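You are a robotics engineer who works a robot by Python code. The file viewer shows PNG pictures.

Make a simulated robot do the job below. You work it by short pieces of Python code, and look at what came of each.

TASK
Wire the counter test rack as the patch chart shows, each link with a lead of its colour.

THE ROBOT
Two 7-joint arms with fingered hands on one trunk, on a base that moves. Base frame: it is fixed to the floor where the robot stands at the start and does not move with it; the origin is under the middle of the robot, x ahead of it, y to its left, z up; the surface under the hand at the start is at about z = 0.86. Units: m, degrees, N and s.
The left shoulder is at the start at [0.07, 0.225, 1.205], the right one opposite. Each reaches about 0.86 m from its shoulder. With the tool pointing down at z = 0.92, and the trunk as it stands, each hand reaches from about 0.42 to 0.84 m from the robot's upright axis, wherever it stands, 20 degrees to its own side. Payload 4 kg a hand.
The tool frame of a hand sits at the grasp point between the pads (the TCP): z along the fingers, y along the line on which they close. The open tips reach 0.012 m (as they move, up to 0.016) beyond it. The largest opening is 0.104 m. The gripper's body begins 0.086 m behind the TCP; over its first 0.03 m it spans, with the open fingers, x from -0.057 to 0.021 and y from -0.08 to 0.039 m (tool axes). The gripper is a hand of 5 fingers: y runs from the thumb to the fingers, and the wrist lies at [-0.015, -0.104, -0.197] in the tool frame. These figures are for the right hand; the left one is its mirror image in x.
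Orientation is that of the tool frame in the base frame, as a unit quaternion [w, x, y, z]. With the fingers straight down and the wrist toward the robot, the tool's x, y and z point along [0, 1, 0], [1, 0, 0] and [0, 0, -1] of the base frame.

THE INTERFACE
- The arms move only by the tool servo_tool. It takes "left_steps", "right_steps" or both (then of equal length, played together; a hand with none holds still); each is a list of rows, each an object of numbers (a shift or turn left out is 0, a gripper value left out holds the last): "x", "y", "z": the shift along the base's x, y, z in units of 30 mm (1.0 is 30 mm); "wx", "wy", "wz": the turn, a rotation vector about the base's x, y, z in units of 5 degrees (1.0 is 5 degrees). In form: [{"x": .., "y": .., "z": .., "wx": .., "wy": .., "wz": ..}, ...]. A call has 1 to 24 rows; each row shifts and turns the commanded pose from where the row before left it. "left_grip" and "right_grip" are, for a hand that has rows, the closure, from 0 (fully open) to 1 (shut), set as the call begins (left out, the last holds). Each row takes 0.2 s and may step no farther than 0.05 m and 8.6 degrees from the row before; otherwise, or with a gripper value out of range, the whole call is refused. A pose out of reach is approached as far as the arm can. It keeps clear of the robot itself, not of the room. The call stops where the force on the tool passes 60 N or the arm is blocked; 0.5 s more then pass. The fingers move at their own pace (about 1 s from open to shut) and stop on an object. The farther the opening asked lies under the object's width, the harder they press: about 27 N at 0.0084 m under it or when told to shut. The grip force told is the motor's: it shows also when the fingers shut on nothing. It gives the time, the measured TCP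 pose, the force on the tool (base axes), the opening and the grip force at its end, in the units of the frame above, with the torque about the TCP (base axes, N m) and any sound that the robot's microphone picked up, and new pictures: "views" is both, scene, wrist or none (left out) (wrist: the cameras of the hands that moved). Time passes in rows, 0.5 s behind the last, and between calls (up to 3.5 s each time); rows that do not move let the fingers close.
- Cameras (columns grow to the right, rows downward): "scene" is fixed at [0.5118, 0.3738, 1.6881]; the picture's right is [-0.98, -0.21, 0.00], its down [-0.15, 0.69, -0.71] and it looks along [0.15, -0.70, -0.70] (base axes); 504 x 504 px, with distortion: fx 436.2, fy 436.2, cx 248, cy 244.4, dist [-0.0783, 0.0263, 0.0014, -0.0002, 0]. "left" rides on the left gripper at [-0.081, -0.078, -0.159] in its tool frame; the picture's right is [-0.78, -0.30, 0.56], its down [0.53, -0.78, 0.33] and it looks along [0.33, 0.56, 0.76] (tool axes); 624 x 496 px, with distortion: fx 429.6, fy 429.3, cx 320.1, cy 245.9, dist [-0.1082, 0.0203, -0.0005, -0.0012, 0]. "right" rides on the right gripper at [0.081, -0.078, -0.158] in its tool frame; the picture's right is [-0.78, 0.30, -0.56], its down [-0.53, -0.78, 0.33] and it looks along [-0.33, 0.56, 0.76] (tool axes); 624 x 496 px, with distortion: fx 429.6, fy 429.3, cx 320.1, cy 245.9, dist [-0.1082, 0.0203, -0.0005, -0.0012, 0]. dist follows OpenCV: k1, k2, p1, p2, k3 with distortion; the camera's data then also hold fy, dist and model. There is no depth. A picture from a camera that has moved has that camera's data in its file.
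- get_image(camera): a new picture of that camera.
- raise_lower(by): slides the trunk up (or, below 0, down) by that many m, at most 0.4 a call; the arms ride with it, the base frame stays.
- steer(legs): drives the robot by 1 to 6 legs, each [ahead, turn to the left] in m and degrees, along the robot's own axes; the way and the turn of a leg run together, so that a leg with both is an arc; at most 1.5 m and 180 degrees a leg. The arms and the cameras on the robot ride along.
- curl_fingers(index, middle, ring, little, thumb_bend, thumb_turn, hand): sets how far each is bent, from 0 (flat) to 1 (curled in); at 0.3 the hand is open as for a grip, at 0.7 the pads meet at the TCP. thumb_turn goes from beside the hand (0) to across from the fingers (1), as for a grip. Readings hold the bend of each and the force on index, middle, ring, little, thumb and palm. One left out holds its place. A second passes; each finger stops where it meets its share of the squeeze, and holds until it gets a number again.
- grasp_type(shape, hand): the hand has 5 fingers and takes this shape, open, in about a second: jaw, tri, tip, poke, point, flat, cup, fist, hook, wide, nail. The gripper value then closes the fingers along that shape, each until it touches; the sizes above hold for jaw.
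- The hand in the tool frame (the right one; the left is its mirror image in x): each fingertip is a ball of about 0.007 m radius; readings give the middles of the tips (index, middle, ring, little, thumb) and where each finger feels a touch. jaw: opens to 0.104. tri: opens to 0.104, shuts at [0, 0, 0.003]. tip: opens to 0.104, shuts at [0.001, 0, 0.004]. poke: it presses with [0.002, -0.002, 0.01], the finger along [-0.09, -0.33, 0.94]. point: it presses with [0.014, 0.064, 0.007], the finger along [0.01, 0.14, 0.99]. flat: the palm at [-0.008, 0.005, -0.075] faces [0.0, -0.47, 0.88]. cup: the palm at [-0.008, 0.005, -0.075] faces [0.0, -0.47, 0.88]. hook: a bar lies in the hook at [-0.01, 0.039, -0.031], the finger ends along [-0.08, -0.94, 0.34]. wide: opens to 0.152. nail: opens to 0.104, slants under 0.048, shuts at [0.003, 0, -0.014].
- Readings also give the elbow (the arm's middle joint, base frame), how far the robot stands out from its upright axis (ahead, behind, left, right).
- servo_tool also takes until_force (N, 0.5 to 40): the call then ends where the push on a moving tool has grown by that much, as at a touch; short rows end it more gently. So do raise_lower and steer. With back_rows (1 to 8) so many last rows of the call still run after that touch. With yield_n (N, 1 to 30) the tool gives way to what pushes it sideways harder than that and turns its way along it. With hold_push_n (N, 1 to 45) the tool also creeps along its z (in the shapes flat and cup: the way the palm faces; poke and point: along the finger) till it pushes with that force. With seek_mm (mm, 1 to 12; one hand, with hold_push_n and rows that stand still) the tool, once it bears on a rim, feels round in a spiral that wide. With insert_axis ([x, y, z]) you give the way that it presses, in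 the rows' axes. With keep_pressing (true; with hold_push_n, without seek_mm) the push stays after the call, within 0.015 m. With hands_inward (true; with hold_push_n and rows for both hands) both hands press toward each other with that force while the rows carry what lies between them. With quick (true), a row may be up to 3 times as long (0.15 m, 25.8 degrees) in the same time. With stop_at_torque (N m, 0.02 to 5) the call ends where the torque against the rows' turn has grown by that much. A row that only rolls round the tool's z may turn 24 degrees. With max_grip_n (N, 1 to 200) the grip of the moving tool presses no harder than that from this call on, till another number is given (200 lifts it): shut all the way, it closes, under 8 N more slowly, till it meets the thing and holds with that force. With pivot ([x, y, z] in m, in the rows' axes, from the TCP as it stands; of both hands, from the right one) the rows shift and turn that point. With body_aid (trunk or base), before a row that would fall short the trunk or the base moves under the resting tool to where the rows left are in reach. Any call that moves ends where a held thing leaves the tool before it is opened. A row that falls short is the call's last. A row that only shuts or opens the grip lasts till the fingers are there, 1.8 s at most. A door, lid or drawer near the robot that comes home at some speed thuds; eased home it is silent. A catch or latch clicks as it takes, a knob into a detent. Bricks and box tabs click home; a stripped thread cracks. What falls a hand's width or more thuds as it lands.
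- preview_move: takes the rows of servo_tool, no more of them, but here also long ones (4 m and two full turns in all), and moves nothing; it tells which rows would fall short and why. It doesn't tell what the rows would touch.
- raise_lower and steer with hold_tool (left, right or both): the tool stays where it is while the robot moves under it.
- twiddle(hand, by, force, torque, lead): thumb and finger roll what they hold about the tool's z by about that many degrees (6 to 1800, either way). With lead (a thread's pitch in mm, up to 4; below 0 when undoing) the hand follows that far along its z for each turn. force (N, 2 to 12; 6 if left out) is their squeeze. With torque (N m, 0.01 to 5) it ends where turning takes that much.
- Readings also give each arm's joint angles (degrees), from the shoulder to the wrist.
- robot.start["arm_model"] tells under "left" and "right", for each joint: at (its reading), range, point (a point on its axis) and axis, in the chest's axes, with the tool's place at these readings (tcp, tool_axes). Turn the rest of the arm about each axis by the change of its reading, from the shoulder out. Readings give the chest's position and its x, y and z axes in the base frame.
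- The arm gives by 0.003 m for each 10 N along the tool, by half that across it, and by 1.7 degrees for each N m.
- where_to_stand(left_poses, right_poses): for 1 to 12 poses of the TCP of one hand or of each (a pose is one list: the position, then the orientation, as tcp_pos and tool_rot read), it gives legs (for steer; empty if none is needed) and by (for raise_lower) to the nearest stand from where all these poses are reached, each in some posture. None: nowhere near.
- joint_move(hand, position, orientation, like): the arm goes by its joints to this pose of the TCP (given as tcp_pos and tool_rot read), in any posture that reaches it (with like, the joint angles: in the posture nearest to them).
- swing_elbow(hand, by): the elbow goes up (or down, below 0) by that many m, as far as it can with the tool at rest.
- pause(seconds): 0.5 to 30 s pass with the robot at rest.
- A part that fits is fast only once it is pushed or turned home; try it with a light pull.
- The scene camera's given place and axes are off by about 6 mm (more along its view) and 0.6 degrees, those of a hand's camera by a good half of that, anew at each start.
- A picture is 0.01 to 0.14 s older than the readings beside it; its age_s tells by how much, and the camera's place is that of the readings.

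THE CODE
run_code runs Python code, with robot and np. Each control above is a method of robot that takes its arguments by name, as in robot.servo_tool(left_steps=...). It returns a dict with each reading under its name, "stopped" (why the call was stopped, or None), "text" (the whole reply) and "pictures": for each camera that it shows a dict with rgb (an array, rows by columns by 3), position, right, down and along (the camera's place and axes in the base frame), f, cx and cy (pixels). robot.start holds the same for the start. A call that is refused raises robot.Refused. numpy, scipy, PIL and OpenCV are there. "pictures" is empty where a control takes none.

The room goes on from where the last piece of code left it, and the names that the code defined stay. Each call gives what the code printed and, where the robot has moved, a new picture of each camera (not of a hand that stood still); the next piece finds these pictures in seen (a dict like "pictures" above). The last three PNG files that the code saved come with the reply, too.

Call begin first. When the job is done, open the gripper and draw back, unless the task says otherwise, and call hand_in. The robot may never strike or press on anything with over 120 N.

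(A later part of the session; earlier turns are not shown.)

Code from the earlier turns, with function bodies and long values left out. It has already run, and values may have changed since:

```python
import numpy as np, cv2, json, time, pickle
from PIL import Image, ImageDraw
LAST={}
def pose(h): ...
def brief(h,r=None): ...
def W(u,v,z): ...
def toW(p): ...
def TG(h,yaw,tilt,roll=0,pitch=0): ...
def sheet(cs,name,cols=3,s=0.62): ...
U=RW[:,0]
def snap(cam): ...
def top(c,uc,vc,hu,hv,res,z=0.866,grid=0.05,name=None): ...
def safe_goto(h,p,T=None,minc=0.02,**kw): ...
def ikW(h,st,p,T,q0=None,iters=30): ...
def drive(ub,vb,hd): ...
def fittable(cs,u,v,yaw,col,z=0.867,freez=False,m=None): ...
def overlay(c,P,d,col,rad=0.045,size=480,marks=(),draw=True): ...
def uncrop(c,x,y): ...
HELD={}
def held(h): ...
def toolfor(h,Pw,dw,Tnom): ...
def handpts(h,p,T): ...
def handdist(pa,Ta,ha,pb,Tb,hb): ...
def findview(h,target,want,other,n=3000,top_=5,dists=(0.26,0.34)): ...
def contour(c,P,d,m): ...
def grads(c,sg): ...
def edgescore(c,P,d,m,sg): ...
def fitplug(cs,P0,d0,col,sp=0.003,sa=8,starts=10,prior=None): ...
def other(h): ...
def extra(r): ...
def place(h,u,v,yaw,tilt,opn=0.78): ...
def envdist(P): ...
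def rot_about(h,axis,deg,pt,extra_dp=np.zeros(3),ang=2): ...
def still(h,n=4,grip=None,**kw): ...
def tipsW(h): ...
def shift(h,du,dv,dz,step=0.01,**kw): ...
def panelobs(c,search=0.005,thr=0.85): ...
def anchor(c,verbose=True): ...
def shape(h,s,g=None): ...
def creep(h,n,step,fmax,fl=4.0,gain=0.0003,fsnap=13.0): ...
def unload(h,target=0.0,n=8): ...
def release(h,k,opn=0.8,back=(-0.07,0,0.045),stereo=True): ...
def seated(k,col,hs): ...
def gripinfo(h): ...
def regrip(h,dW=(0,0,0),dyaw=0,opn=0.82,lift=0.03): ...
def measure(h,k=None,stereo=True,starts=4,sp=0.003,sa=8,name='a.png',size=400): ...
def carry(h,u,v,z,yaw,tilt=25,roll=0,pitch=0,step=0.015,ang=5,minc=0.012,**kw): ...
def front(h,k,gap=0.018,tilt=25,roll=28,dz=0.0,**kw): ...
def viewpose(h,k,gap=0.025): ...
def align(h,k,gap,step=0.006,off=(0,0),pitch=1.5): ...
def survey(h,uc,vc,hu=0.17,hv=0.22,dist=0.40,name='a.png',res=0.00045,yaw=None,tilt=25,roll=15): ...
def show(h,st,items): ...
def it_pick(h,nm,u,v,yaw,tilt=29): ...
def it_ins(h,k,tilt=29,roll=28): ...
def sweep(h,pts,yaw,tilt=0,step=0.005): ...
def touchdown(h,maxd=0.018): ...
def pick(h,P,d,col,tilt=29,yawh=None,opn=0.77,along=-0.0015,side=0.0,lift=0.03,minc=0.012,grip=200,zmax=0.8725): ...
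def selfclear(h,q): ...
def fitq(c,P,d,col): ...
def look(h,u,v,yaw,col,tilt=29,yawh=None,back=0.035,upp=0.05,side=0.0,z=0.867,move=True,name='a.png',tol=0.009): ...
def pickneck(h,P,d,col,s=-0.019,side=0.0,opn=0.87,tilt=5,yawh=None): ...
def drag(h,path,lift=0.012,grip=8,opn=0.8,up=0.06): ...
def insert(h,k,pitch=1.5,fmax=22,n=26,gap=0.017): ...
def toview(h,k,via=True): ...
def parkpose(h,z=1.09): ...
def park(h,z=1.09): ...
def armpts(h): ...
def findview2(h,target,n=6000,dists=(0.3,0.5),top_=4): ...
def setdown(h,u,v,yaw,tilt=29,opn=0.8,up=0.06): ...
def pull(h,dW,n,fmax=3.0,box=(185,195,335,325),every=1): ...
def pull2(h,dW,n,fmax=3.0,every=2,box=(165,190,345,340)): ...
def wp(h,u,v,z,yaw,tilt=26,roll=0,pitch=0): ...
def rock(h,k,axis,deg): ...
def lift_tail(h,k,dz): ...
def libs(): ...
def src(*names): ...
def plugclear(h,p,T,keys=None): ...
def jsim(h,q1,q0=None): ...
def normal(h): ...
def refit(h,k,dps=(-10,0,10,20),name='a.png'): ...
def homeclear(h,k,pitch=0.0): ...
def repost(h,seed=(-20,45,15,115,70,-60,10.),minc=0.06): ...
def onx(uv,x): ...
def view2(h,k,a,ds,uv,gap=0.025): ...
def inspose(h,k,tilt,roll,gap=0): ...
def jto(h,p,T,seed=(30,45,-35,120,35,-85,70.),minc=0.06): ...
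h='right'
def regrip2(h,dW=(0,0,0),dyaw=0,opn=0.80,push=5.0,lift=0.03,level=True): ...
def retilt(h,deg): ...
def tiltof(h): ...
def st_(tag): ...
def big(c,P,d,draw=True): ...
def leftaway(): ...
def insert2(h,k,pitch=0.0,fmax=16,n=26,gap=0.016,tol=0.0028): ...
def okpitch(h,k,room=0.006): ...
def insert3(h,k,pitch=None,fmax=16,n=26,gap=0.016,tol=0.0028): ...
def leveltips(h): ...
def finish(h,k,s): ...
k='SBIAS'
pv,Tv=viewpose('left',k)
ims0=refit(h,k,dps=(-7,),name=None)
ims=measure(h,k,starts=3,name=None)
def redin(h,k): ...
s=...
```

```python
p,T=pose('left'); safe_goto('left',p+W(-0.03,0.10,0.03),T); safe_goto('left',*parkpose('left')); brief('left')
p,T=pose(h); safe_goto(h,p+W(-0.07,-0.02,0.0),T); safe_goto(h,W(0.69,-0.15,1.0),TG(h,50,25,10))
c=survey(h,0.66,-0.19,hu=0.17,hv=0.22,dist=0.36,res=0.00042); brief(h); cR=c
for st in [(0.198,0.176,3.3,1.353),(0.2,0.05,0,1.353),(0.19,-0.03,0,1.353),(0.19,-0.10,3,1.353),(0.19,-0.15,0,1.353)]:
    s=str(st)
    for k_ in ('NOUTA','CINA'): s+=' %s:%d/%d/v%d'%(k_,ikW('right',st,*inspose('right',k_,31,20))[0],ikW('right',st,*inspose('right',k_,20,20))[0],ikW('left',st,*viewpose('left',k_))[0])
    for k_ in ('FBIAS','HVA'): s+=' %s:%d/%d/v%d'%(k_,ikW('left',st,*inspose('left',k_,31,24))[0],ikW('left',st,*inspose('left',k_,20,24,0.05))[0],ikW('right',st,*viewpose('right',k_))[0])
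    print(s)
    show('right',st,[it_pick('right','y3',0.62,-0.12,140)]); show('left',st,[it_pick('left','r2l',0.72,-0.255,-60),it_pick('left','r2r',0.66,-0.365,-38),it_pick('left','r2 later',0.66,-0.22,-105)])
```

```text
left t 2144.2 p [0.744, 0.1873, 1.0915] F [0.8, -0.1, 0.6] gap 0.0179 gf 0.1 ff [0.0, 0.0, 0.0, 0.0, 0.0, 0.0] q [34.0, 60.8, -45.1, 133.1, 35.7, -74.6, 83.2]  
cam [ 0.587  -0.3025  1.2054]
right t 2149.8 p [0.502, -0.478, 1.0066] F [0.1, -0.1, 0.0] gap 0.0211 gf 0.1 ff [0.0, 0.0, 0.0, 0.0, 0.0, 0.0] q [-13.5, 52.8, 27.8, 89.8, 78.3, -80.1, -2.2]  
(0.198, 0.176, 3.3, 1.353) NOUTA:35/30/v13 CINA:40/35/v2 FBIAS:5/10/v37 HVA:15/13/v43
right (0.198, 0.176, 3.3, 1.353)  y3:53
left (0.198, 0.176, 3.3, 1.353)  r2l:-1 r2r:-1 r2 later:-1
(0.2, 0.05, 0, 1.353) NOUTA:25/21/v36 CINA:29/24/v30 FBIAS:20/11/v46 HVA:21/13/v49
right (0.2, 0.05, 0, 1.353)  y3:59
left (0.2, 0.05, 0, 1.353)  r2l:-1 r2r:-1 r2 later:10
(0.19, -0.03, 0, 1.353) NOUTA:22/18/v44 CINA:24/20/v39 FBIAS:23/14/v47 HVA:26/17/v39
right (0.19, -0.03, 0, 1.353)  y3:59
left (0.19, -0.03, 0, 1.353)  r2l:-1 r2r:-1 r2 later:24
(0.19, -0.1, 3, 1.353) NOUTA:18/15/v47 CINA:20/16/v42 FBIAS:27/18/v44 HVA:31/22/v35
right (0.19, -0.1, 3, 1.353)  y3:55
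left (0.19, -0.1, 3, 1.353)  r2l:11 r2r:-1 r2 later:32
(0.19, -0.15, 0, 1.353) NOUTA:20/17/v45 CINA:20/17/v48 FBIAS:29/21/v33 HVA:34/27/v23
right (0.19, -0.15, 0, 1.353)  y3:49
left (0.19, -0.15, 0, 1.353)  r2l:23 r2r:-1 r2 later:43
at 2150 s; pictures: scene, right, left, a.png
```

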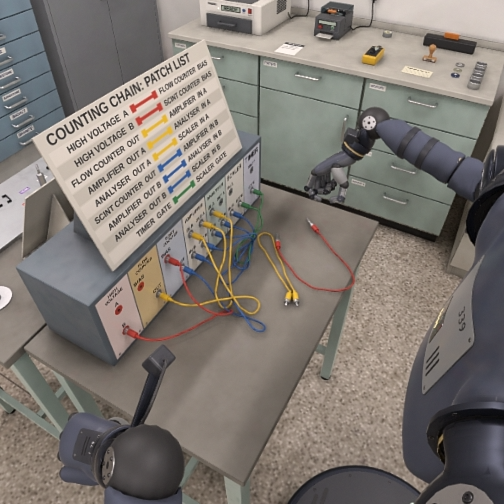

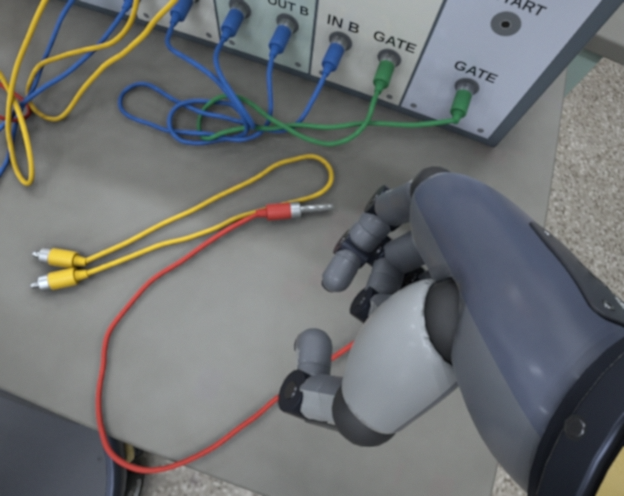

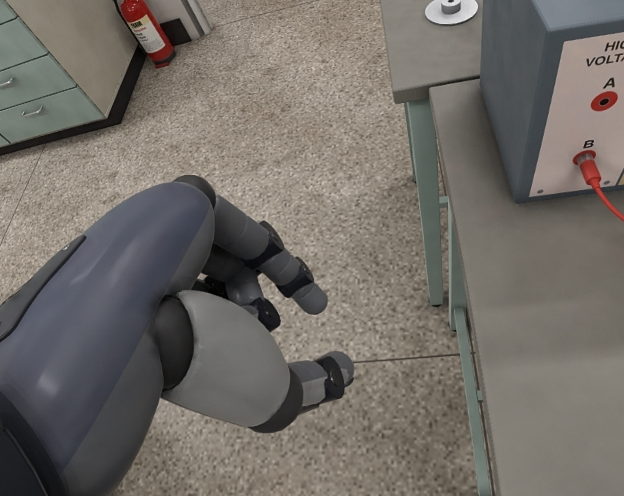

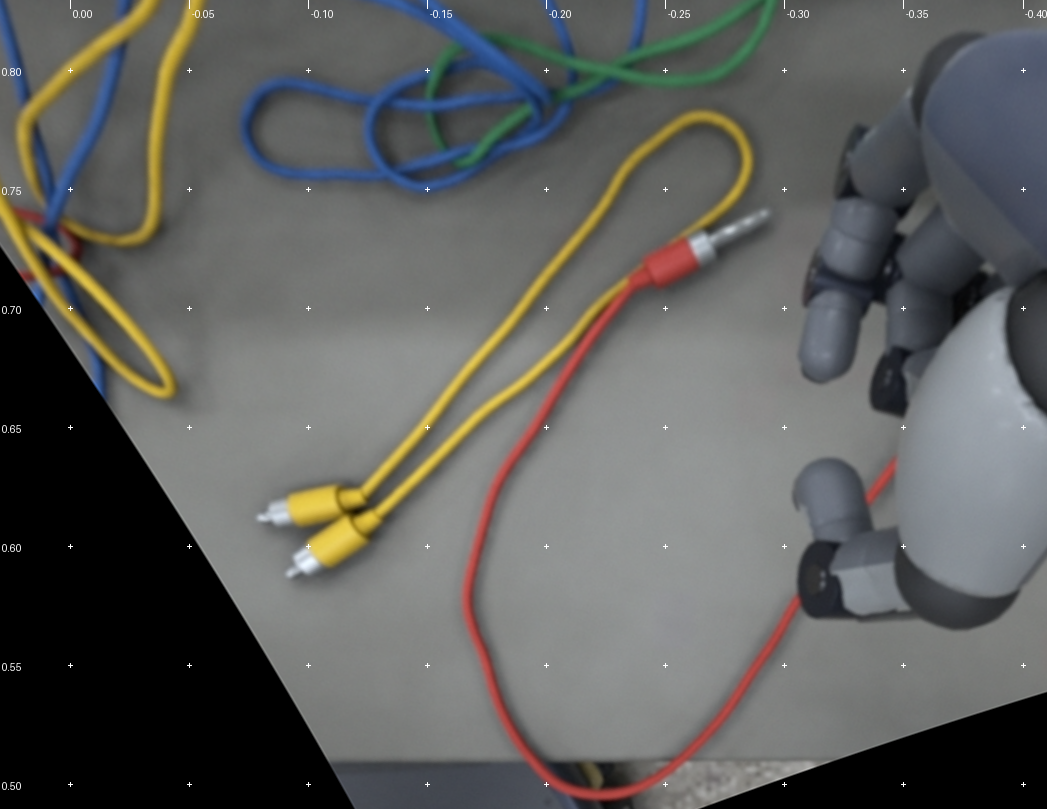

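```python
p,T=pose(h); safe_goto(h,p+W(0.0,0.08,0.05),T)
a=jto(h,*parkpose(h))
if a:
    drive(0.19,-0.15,0); anchor(snap('left')); brief('right'); brief('left')
```

```text
to [ 22.  53. -30. 133.  33. -80.  74.] 0.0001 11 (array([0.199, 0.154, 0.167]), array([ 0.62, -0.23,  1.05]), array([0.68, 0.  , 1.09]))
right t 2153.4 p [0.6477, -0.2019, 1.0908] F [0.4, -0.4, -0.2] gap 0.0211 gf 0.0 ff [0.0, 0.0, 0.0, 0.0, 0.0, 0.0] q [21.5, 52.3, -29.0, 133.2, 33.7, -80.7, 72.8]  
drive [[0.0, 85.232], [-0.325, 0.0], [0.0, -88.446]] None [ 0.191 -0.146  0.562  1.355]
left anch 18 med 0.03 shift [ 0.2 -0.2  0.6]
right t 2163.1 p [0.5293, -0.524, 1.0898] F [-0.4, -0.6, 0.2] gap 0.0211 gf 0.0 ff [0.0, 0.0, 0.0, 0.0, 0.1, 0.1] q [21.6, 52.0, -28.9, 133.4, 33.4, -81.3, 73.2]  
left t 2163.1 p [0.6456, -0.1406, 1.0913] F [-0.5, 0.2, 0.4] gap 0.0179 gf 0.1 ff [0.0, 0.0, 0.0, 0.0, 0.0, 0.0] q [33.9, 61.0, -44.9, 133.3, 35.6, -74.5, 83.1]
at 2163 s; pictures: scene, right, left
```

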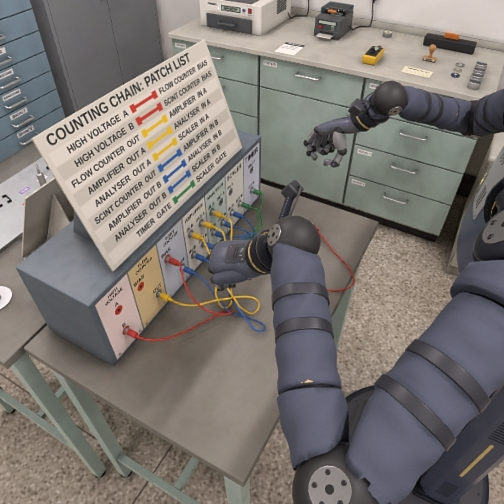

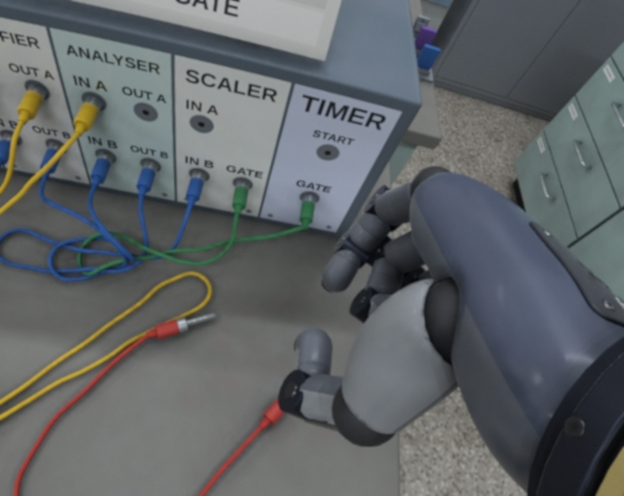

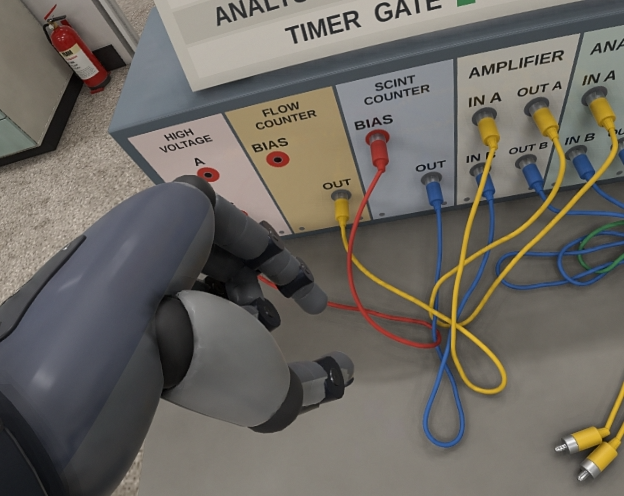

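```python
p,T=pose('left'); safe_goto('left',p+W(0.02,0.07,-0.03),T)
shape(h,'tip',0.81)
safe_goto(h,W(0.63,-0.2,0.98),TG(h,95,10,0))
P,d,c,im=look(h,0.617,-0.102,104,'yellow',tilt=6,back=0.035,name=None,tol=0.011); brief(h)
ok,im2=pickneck(h,P,d,'yellow',s=0.0135,opn=0.815,tilt=6,side=-0.0015); print(ok,LAST[h+'_mean force'])
sheet([im,im2],'a.png',2,1)
```

```text
plug [ 0.6181 -0.1055  0.867 ] 103.8 cover 0.93 selfclear 0.106
right t 2170.6 p [0.5576, -0.3177, 0.9198] F [-0.8, 0.7, -0.9] gap 0.0195 gf 0.0 ff [0.0, 0.1, 0.0, 0.0, 0.1, 0.1] q [25.0, 22.1, -62.7, 109.4, 6.3, -73.5, 56.6]  
gap 0.0195
False tips z [0.8738 0.8753] [0.0, 0.0, 0.0, 0.1, 0.1, 0.1] [None, None, None, None, [-0.0047, -0.0172, 0.0106]]
False [0.03, 0.09, 0.07]
at 2177 s; pictures: scene, right, left, a.png
```

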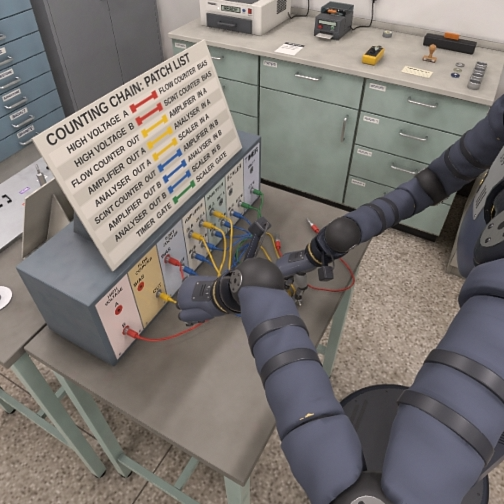

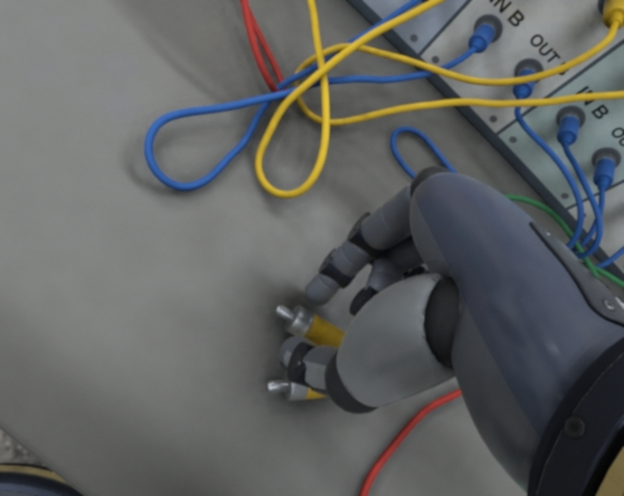

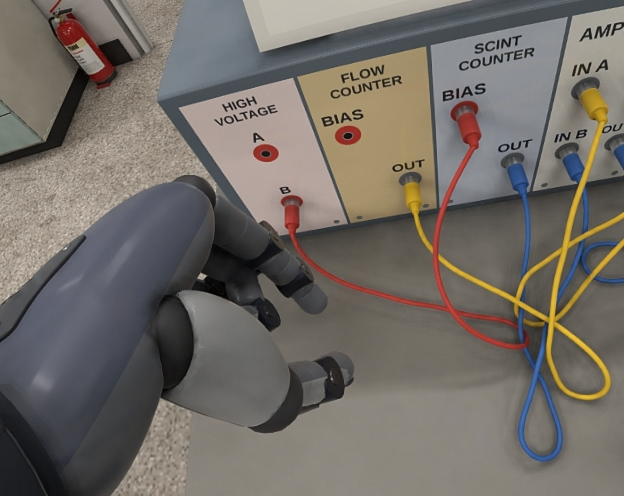

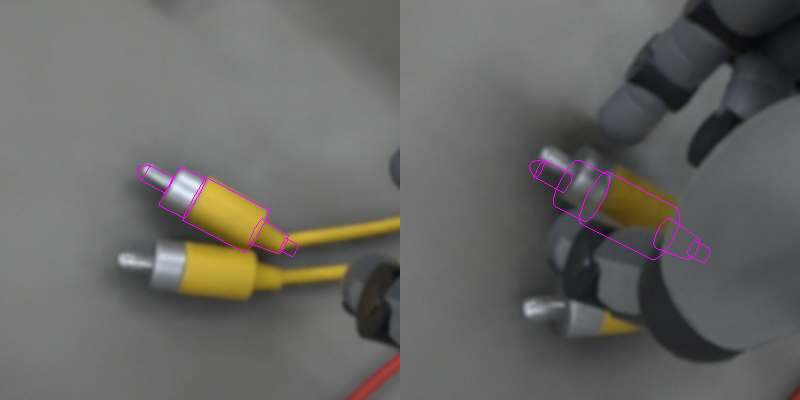

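```python
ok=touchdown(h,0.010); print(ok,tipsW(h),LAST[h+'_finger forces'],LAST[h+'_mean force'])
if ok and tipsW(h)[:,2].mean()<0.8712: leveltips(h)
Image.fromarray(overlay(snap(h),P,d,'yellow',0.05,500)).save('a.png')
```

```text
True [[ 0.6326 -0.0872  0.8679]
 [ 0.6013 -0.0964  0.8694]] [2.2, 0.1, 0.0, 0.0, 0.1, 0.0] [-0.63, 0.28, 2.32]
level by 2.6 [0.8684 0.8685] [-0.3  0.1  3.7] [0.1, 0.1, 0.0, 0.1, 4.8, 0.0]
at 2181 s; pictures: scene, right, a.png
```

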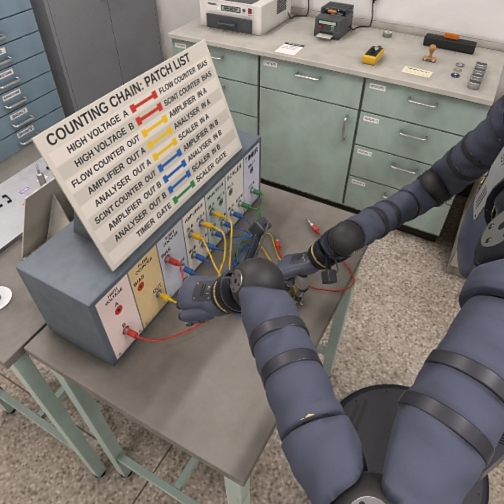

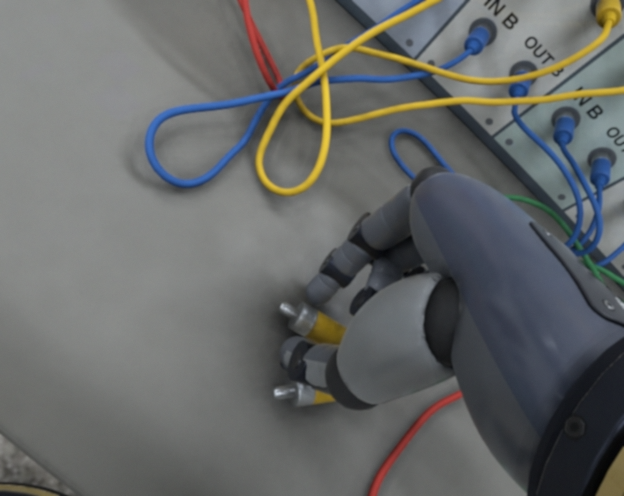

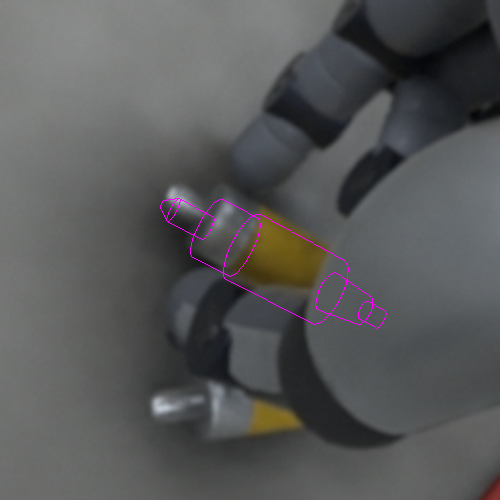

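```python
im=drag(h,[(0.028,0.024,18)],lift=0.005,grip=9,opn=0.79,up=0.05)
safe_goto(h,W(0.65,-0.17,0.95),TG(h,120,22,3)); shape(h,'nail',0.78)
c=snap(h); top(c,0.64,-0.10,0.11,0.13,0.0003,name='a.png'); brief(h)
```

```text
right t 2183.8 p [0.5616, -0.2728, 0.8763] F [0.6, -0.7, 0.2] gap 0.0097 gf 9.2 ff [8.4, 0.0, 0.0, 0.0, 8.6, 0.0] q [22.5, 15.0, -66.4, 100.0, -2.0, -69.1, 60.3]  
right t 2185.3 p [0.595, -0.2585, 0.8749] F [0.2, 0.0, -0.3] gap 0.0097 gf 8.9 ff [8.5, 0.0, 0.1, 0.1, 8.5, 0.0] q [31.6, 14.8, -69.4, 91.9, 15.0, -57.3, 42.3]  
right t 2194.9 p [0.5702, -0.3551, 0.9481] F [0.2, 0.1, 0.0] gap 0.023 gf 0.1 ff [0.0, 0.0, 0.0, 0.0, 0.0, 0.0] q [32.5, 34.7, -57.8, 105.2, 47.0, -53.8, 33.4]
at 2195 s; pictures: scene, right, a.png
```

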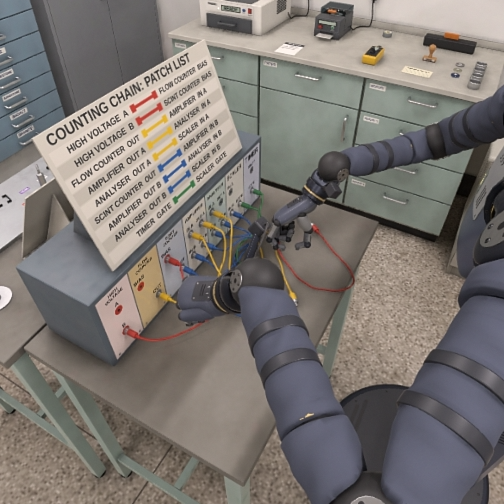

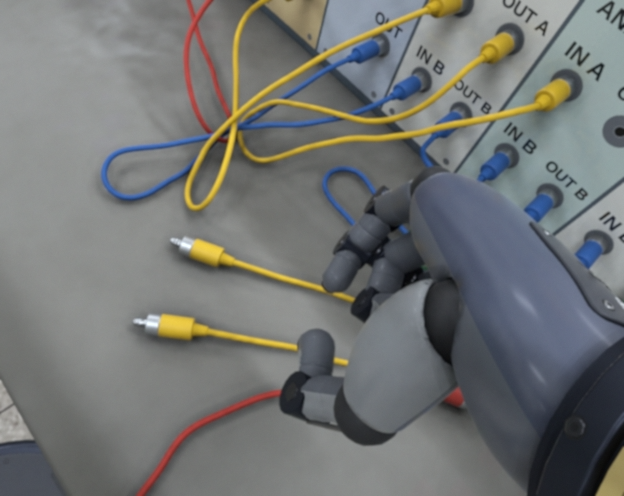

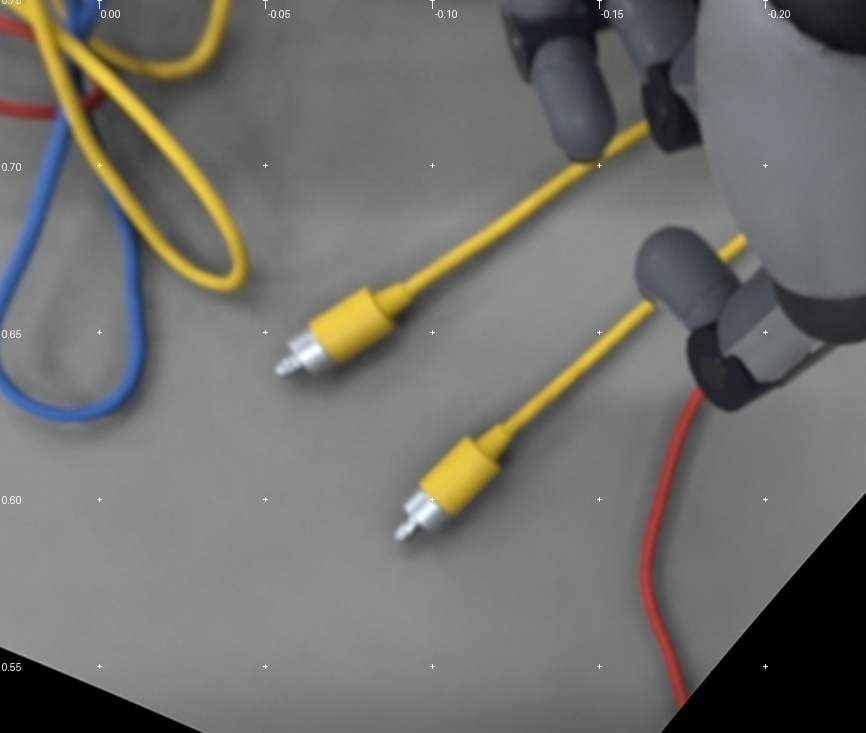

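```python
P,d,c,im=look(h,0.652,-0.076,122,'yellow',tilt=30,name=None); brief(h)
ok=pick(h,P,d,'yellow',tilt=30,along=-0.003,opn=0.79); print(ok)
```

```text
plug [ 0.6531 -0.0784  0.867 ] 122.5 cover 0.94 selfclear 0.106
right t 2196.5 p [0.608, -0.2958, 0.9026] F [-0.6, -0.3, -0.4] gap 0.024 gf 0.1 ff [0.1, 0.0, 0.0, 0.0, 0.0, 0.0] q [32.4, 23.6, -59.9, 88.1, 53.8, -43.0, 23.8]  
touch True tips z [0.868  0.8688] ff [2.6, 0.0, 0.1, 0.0, 0.0, 0.1] Fz 2.2
right t 2207.0 p [0.5985, -0.2671, 0.8832] F [-0.7, -0.1, 0.2] gap 0.0086 gf 12.4 ff [9.9, 0.1, 0.1, 0.0, 10.2, 0.0] q [31.1, 20.4, -61.9, 85.9, 50.0, -41.4, 25.9]  
contacts below tip centres mm [0.8 1.1] gap 0.0086 N 9.9
fit [186, 186] moved [ 1.8  1.  -0.2] yaw/pitch [122.3  -1.6] loc [  4.9   1.1 -11.9]
True
at 2207 s; pictures: scene, right, a.png
```

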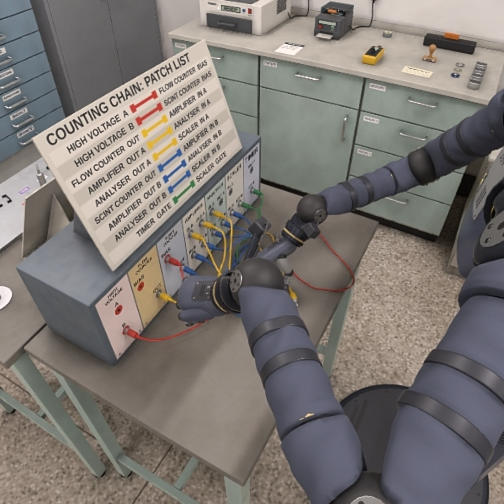

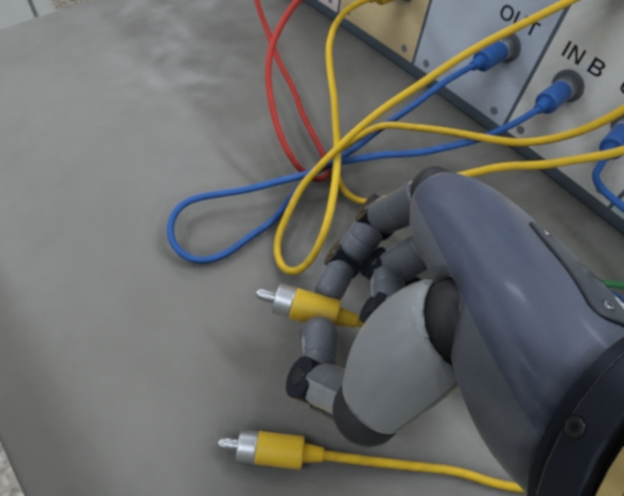

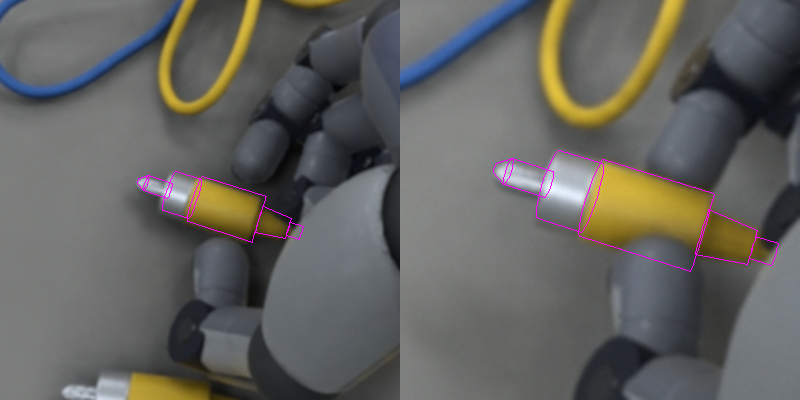

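```python
k='NOUTA'; HELD[h]['d']=TG(h,0,30).T@U
carry(h,0.66,-0.11,0.95,110,30); carry(h,0.70,-0.17,0.99,55,30,10); carry(h,0.76,-0.204,0.997,0,30,22); brief(h)
front(h,k,tilt=30,roll=22,gap=0.02,step=0.008)
pv,Tv=viewpose('left',k); print(plugclear('left',pv,Tv))
toview('left',k); ims=measure(h,k,name=None); ims=refit(h,k); print(homeclear(h,k,0))
```

```text
right t 2214.1 p [0.6675, -0.4167, 0.9837] F [-0.5, -0.8, -0.3] gap 0.0081 gf 12.3 ff [10.6, 0.1, 0.1, 0.1, 10.6, 0.0] q [26.4, -1.8, -35.7, 91.8, -15.1, -104.5, 135.2]  
clear when home [0.1256 0.0285 0.0508] q [35.5, -1.5, -36.9, 79.2, -8.8, -99.3, 137.3] F [-0.4897  0.8945 -0.4   ] gap 0.0081
(0.0245, 'SBIAS')
view [ 0.7325 -0.0539  1.0421] hands apart 0.091
right anch 9 med 0.05 shift [0.4 0.3 1.4]
left anch 16 med 0.05 shift [ 0.3 -0.4 -1.1]
fit [331, 304] moved [0.3 1.9 0.2] yaw/pitch [2.  3.1] loc [  4.9  -0.8 -11.3] TIP-socket [-19.3   2.7   2.7]
 try -10 331 [2.  0.3] [-19.3   2.8   2.4]
 try 0 332 [2.  3.1] [-19.3   2.7   2.8]
 try 10 322 [2.7 8.9] [-19.2   3.1   6.4]
 try 20 321 [ 3.  11.6] [-19.1   3.1   6.5]
best [2.  3.1] loc [  4.9  -0.9 -11.4] TIP-socket [-19.3   2.7   2.8]
(array([0.1267, 0.0249, 0.0469]), (0.0102, 'NINA'))
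at 2220 s; pictures: scene, right, left, a.png
```

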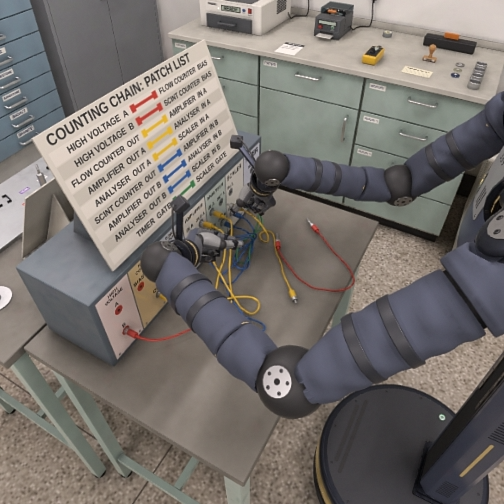

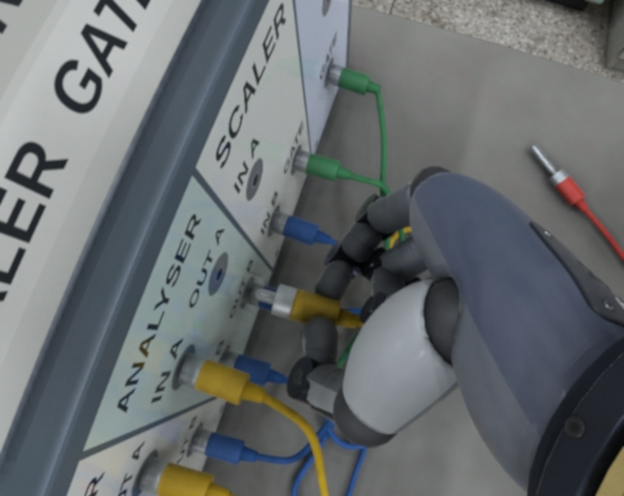

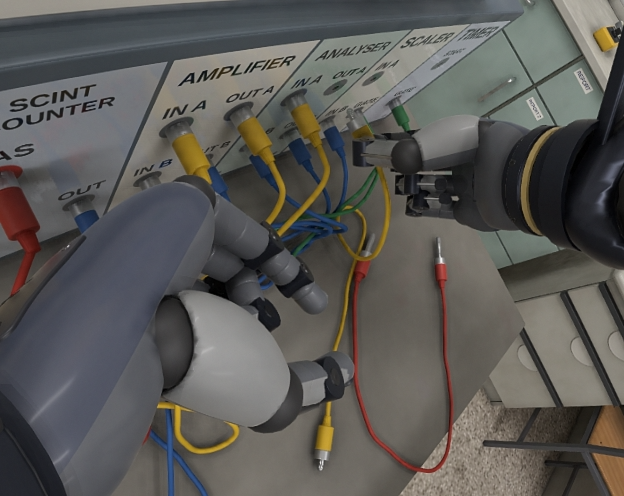

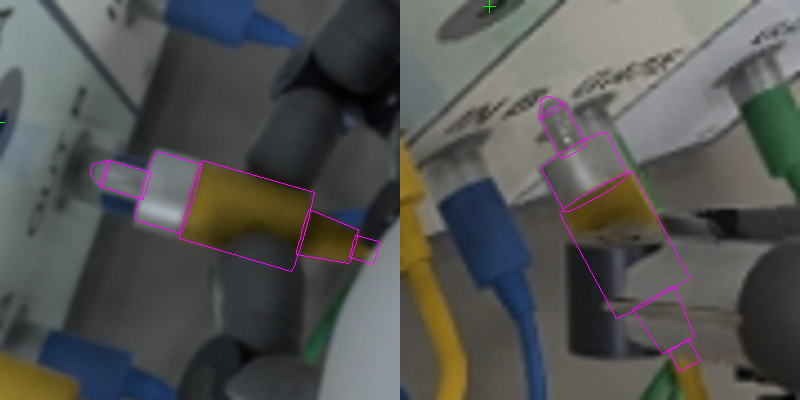

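```python
s=insert3(h,k,pitch=0.0); print(s)
s=finish(h,k,s); print(s)
```

```text
pitch 0.0
clear when home [0.1267 0.0249 0.0469]
right anch 8 med 0.11 shift [ 0.9 -0.7  0.2]
left anch 16 med 0.05 shift [ 0.4 -0.4 -1. ]
fit [337, 337] moved [-0.7  0.3 -0.6] yaw/pitch [-0.   3.5] loc [  4.   -0.9 -11.1] TIP-socket [-16.1  -0.2   0.9]
clear when home [0.1284 0.0211 0.0392]
1.0:[-0.3 0.2 -0.4|9] 2.0:[0.2 0.0 -0.3|9] 3.0:[-0.0 0.2 0.2|9] 4.0:[-0.4 -0.7 -0.3|9] 5.0:[-1.1 -1.6 -0.8|10] 6.0:[-0.9 0.7 0.5|10] 7.0:[-1.9 0.7 0.6|21] 8.0:[-3.1 0.7 0.2|21] 9.0:[-4.1 0.4 0.6|21] 10.0:[-5.2 1.3 0.0|22] 11.0:[-5.4 0.5 0.3|22] 12.0:[-6.3 0.7 0.0|22] 13.0:[-7.4 0.6 0.1|22] 14.0:[-8.4 0.2 -0.2|22] 15.0:[-10.2 0.9 0.3|22] 16.0:[-11.3 0.6 -0.1|22] 17.0:[-9.4 0.7 0.4|22] 18.0:[-8.8 0.5 0.3|22]heard: snap 19.0:[-9.1 0.6 -0.7|22] 20.0:[-12.5 0.1 -1.1|23] 21.0:[-12.9 -0.2 -0.1|24] 22.0:[-13.7 -0.6 -1.4|25] travel [16.3  0.6 -0.6]
True
force now [0.3 0.  0.2]
force now [1.8 0.1 0. ]
force now [ 0.7 -0.   0.4]
right anch 12 med 0.06 shift [-0.4  0.5 -0.3]
left anch 15 med 0.04 shift [ 0.3 -0.4 -1. ]
NOUTA body centre - socket [-17.5   0.5  -0.6] [-2.6  1.7] [278, 278, 278]
True
at 2259 s; pictures: scene, right, b.png, a.png
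```

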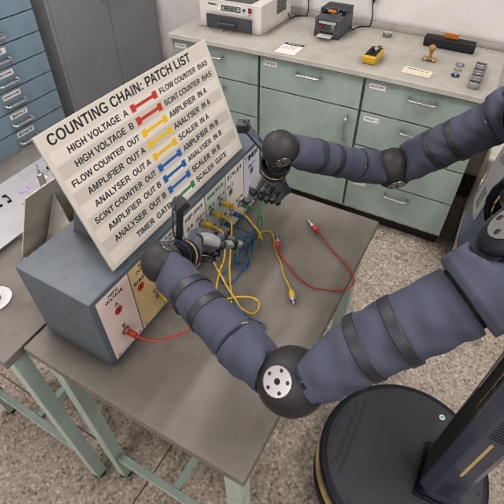

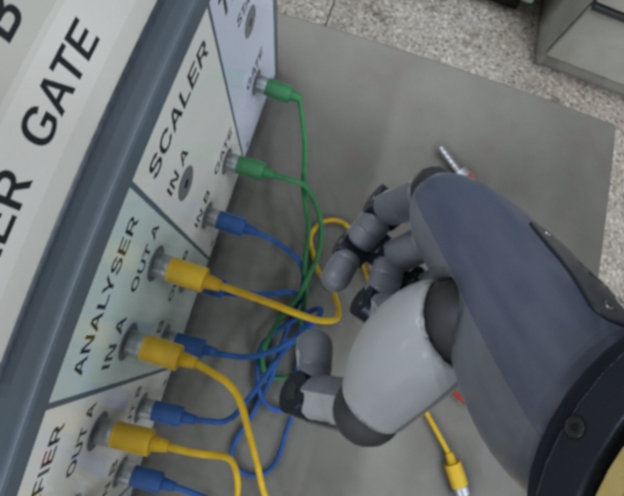

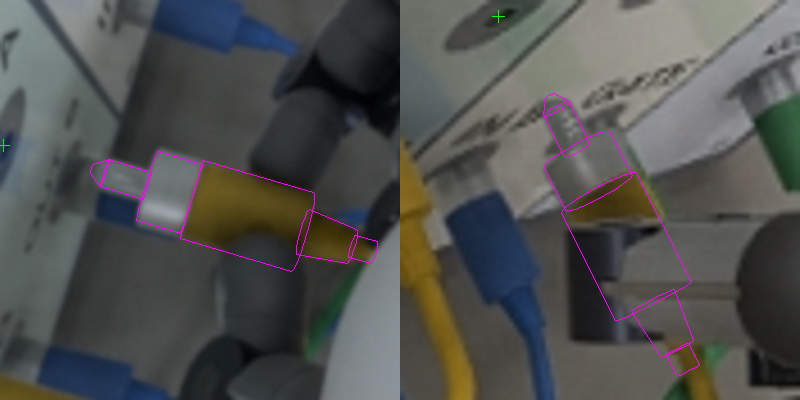

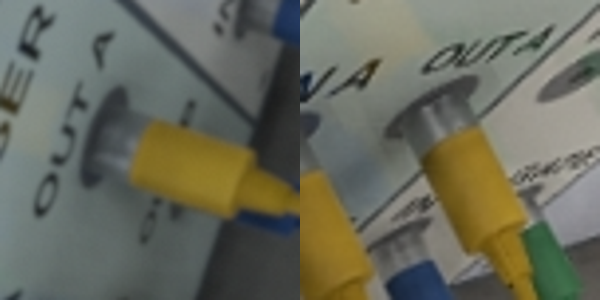

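```python
p,T=pose('left'); safe_goto('left',p+W(-0.04,0.05,0.05),T); safe_goto('left',W(0.68,0.13,1.07),TG('left',-90,30,10))
p,T=pose(h); safe_goto(h,p+W(-0.06,-0.02,0.0),T); safe_goto(h,W(0.68,-0.25,1.0),TG(h,55,25,10))
c=survey(h,0.68,-0.18,hu=0.15,hv=0.18,dist=0.33,res=0.00035); brief(h)
```

```text
cam [ 0.613  -0.2848  1.1816]
right t 2267.1 p [0.5296, -0.4689, 0.981] F [0.0, 0.4, 0.7] gap 0.0206 gf 0.0 ff [0.0, 0.1, 0.0, 0.0, 0.1, 0.1] q [60.9, 58.4, -89.4, 116.0, 50.8, -46.6, 79.8]
at 2267 s; pictures: scene, right, left, a.png
```

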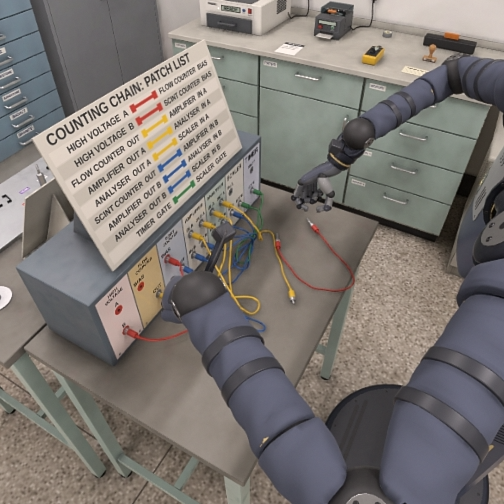

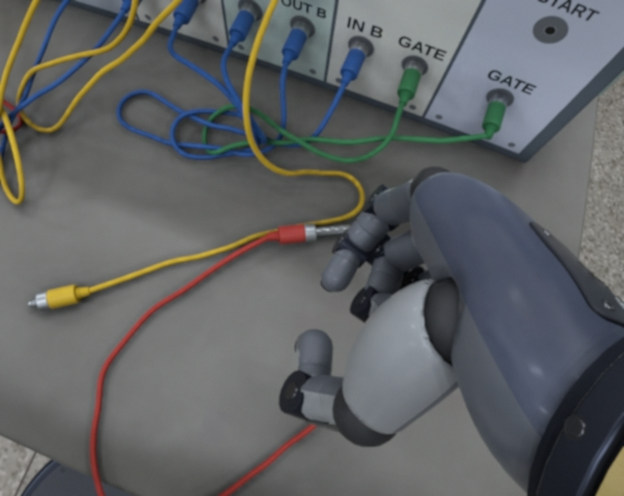

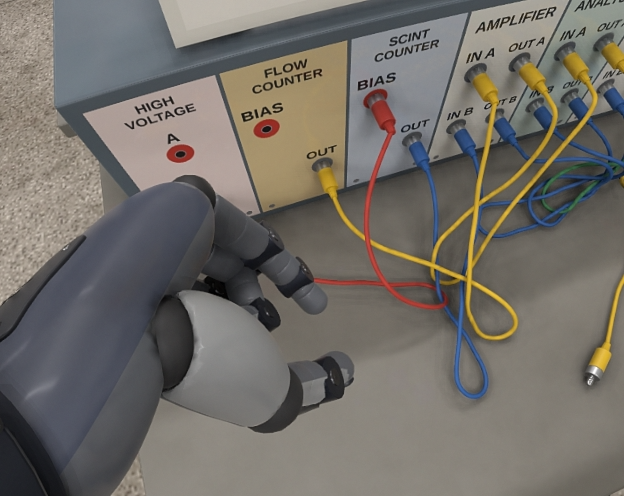

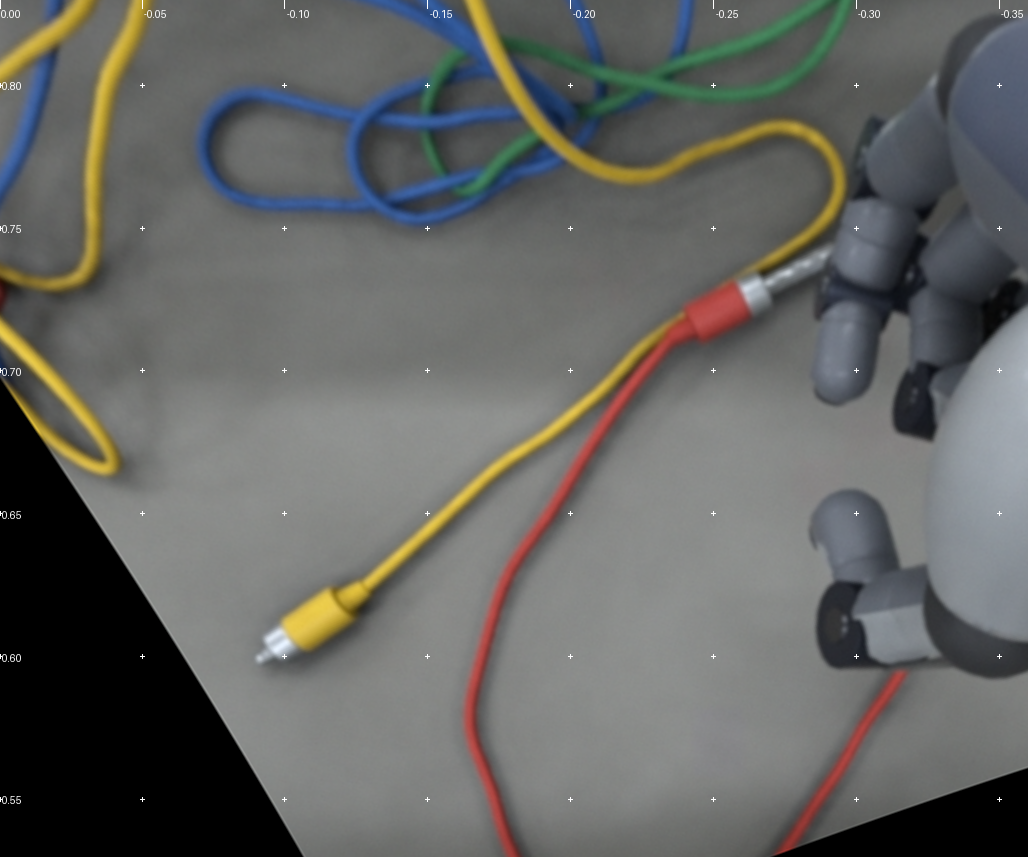

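```python
P,d,c,im=look(h,0.613,-0.112,124,'yellow',tilt=30,name=None); brief(h)
ok=pick(h,P,d,'yellow',tilt=30,along=-0.003,opn=0.79); print(ok)
```

```text
plug [ 0.6131 -0.1159  0.867 ] 124.7 cover 0.94 selfclear 0.106
right t 2269.5 p [0.5616, -0.3175, 0.9029] F [0.2, -0.1, 0.0] gap 0.0206 gf 0.2 ff [0.0, 0.0, 0.0, 0.0, 0.0, 0.1] q [56.7, 35.8, -99.2, 96.7, 49.5, -20.9, 53.7]  
touch True tips z [0.8662 0.8686] ff [2.8, 0.0, 0.0, 0.0, 0.1, 0.0] Fz 2.37
right t 2279.1 p [0.5524, -0.2906, 0.8838] F [-0.5, -0.1, -0.2] gap 0.0077 gf 12.0 ff [10.5, 0.1, 0.0, 0.0, 10.3, 0.1] q [54.0, 32.0, -98.9, 94.5, 47.5, -21.8, 54.3]  
contacts below tip centres mm [1.1 1.7] gap 0.0077 N 10.5
fit [157, 112] moved [-0.9 -0.4 -0.3] yaw/pitch [127.5  -2.2] loc [  5.1  -2.  -11.6]
True
at 2279 s; pictures: scene, right, a.png
```

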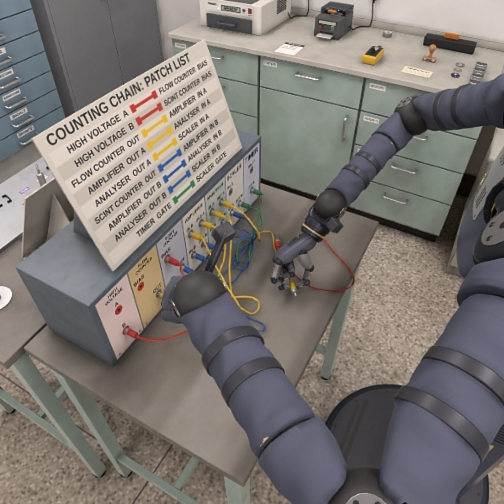

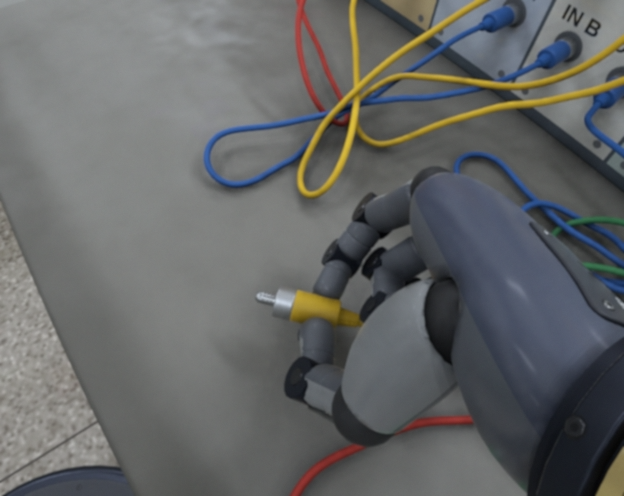

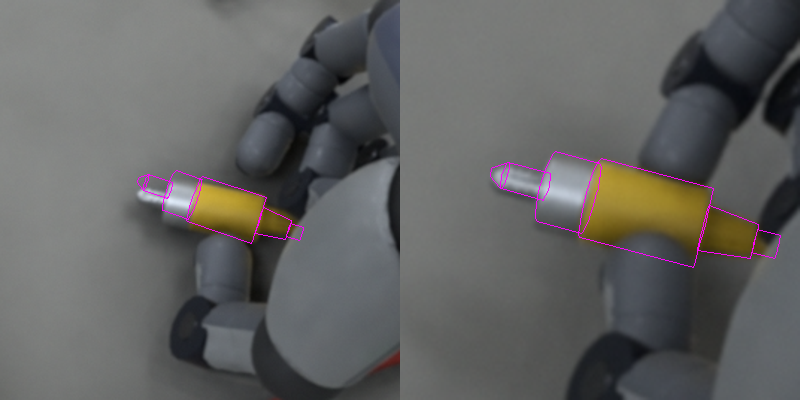

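```python
k='CINA'; HELD[h]['d']=TG(h,0,30).T@U
carry(h,0.665,-0.125,0.96,115,30); carry(h,0.71,-0.19,1.0,60,30,10); carry(h,0.755,-0.25,1.0,0,30,22); brief(h)
front(h,k,tilt=30,roll=22,gap=0.02,step=0.008)
pv,Tv=viewpose('left',k); print(plugclear('left',pv,Tv))
toview('left',k); ims=measure(h,k,name=None); ims=refit(h,k); print(homeclear(h,k,0))
```

```text
right t 2286.5 p [0.6494, -0.4628, 0.9861] F [-1.0, -0.2, -0.3] gap 0.0077 gf 12.4 ff [10.6, 0.0, 0.1, 0.0, 10.3, 0.0] q [38.0, 18.7, -54.2, 97.9, 10.9, -104.8, 154.3]  
clear when home [0.125  0.0296 0.052 ] q [43.7, 15.3, -53.4, 84.6, 12.6, -97.9, 149.8] F [-0.1552  0.161   0.4   ] gap 0.0074
(0.0384, 'AINA')
view [ 0.7325 -0.102   1.0421] hands apart 0.093
right anch 11 med 0.07 shift [-0.   0.2  0.7]
left anch 14 med 0.05 shift [0.8 1.2 1.5]
fit [348, 348] moved [ 2.  -0.7 -0.4] yaw/pitch [1.4 3.8] loc [  6.8  -1.1 -10.6] TIP-socket [-20.3   0.7   3.7]
 try -10 347 [0.8 0.6] [-20.4   0.5   2.9]
 try 0 349 [1.5 3.9] [-20.3   0.7   3.7]
 try 10 347 [1.5 5.3] [-20.2   0.7   3.8]
 try 20 336 [ 3.3 13.6] [-20.3   1.3   7.2]
best [1.5 3.9] loc [  6.8  -1.1 -10.5] TIP-socket [-20.3   0.7   3.7]
(array([0.1267, 0.0268, 0.0486]), (0.0141, 'NOUTA'))
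at 2292 s; pictures: scene, right, left, a.png
```

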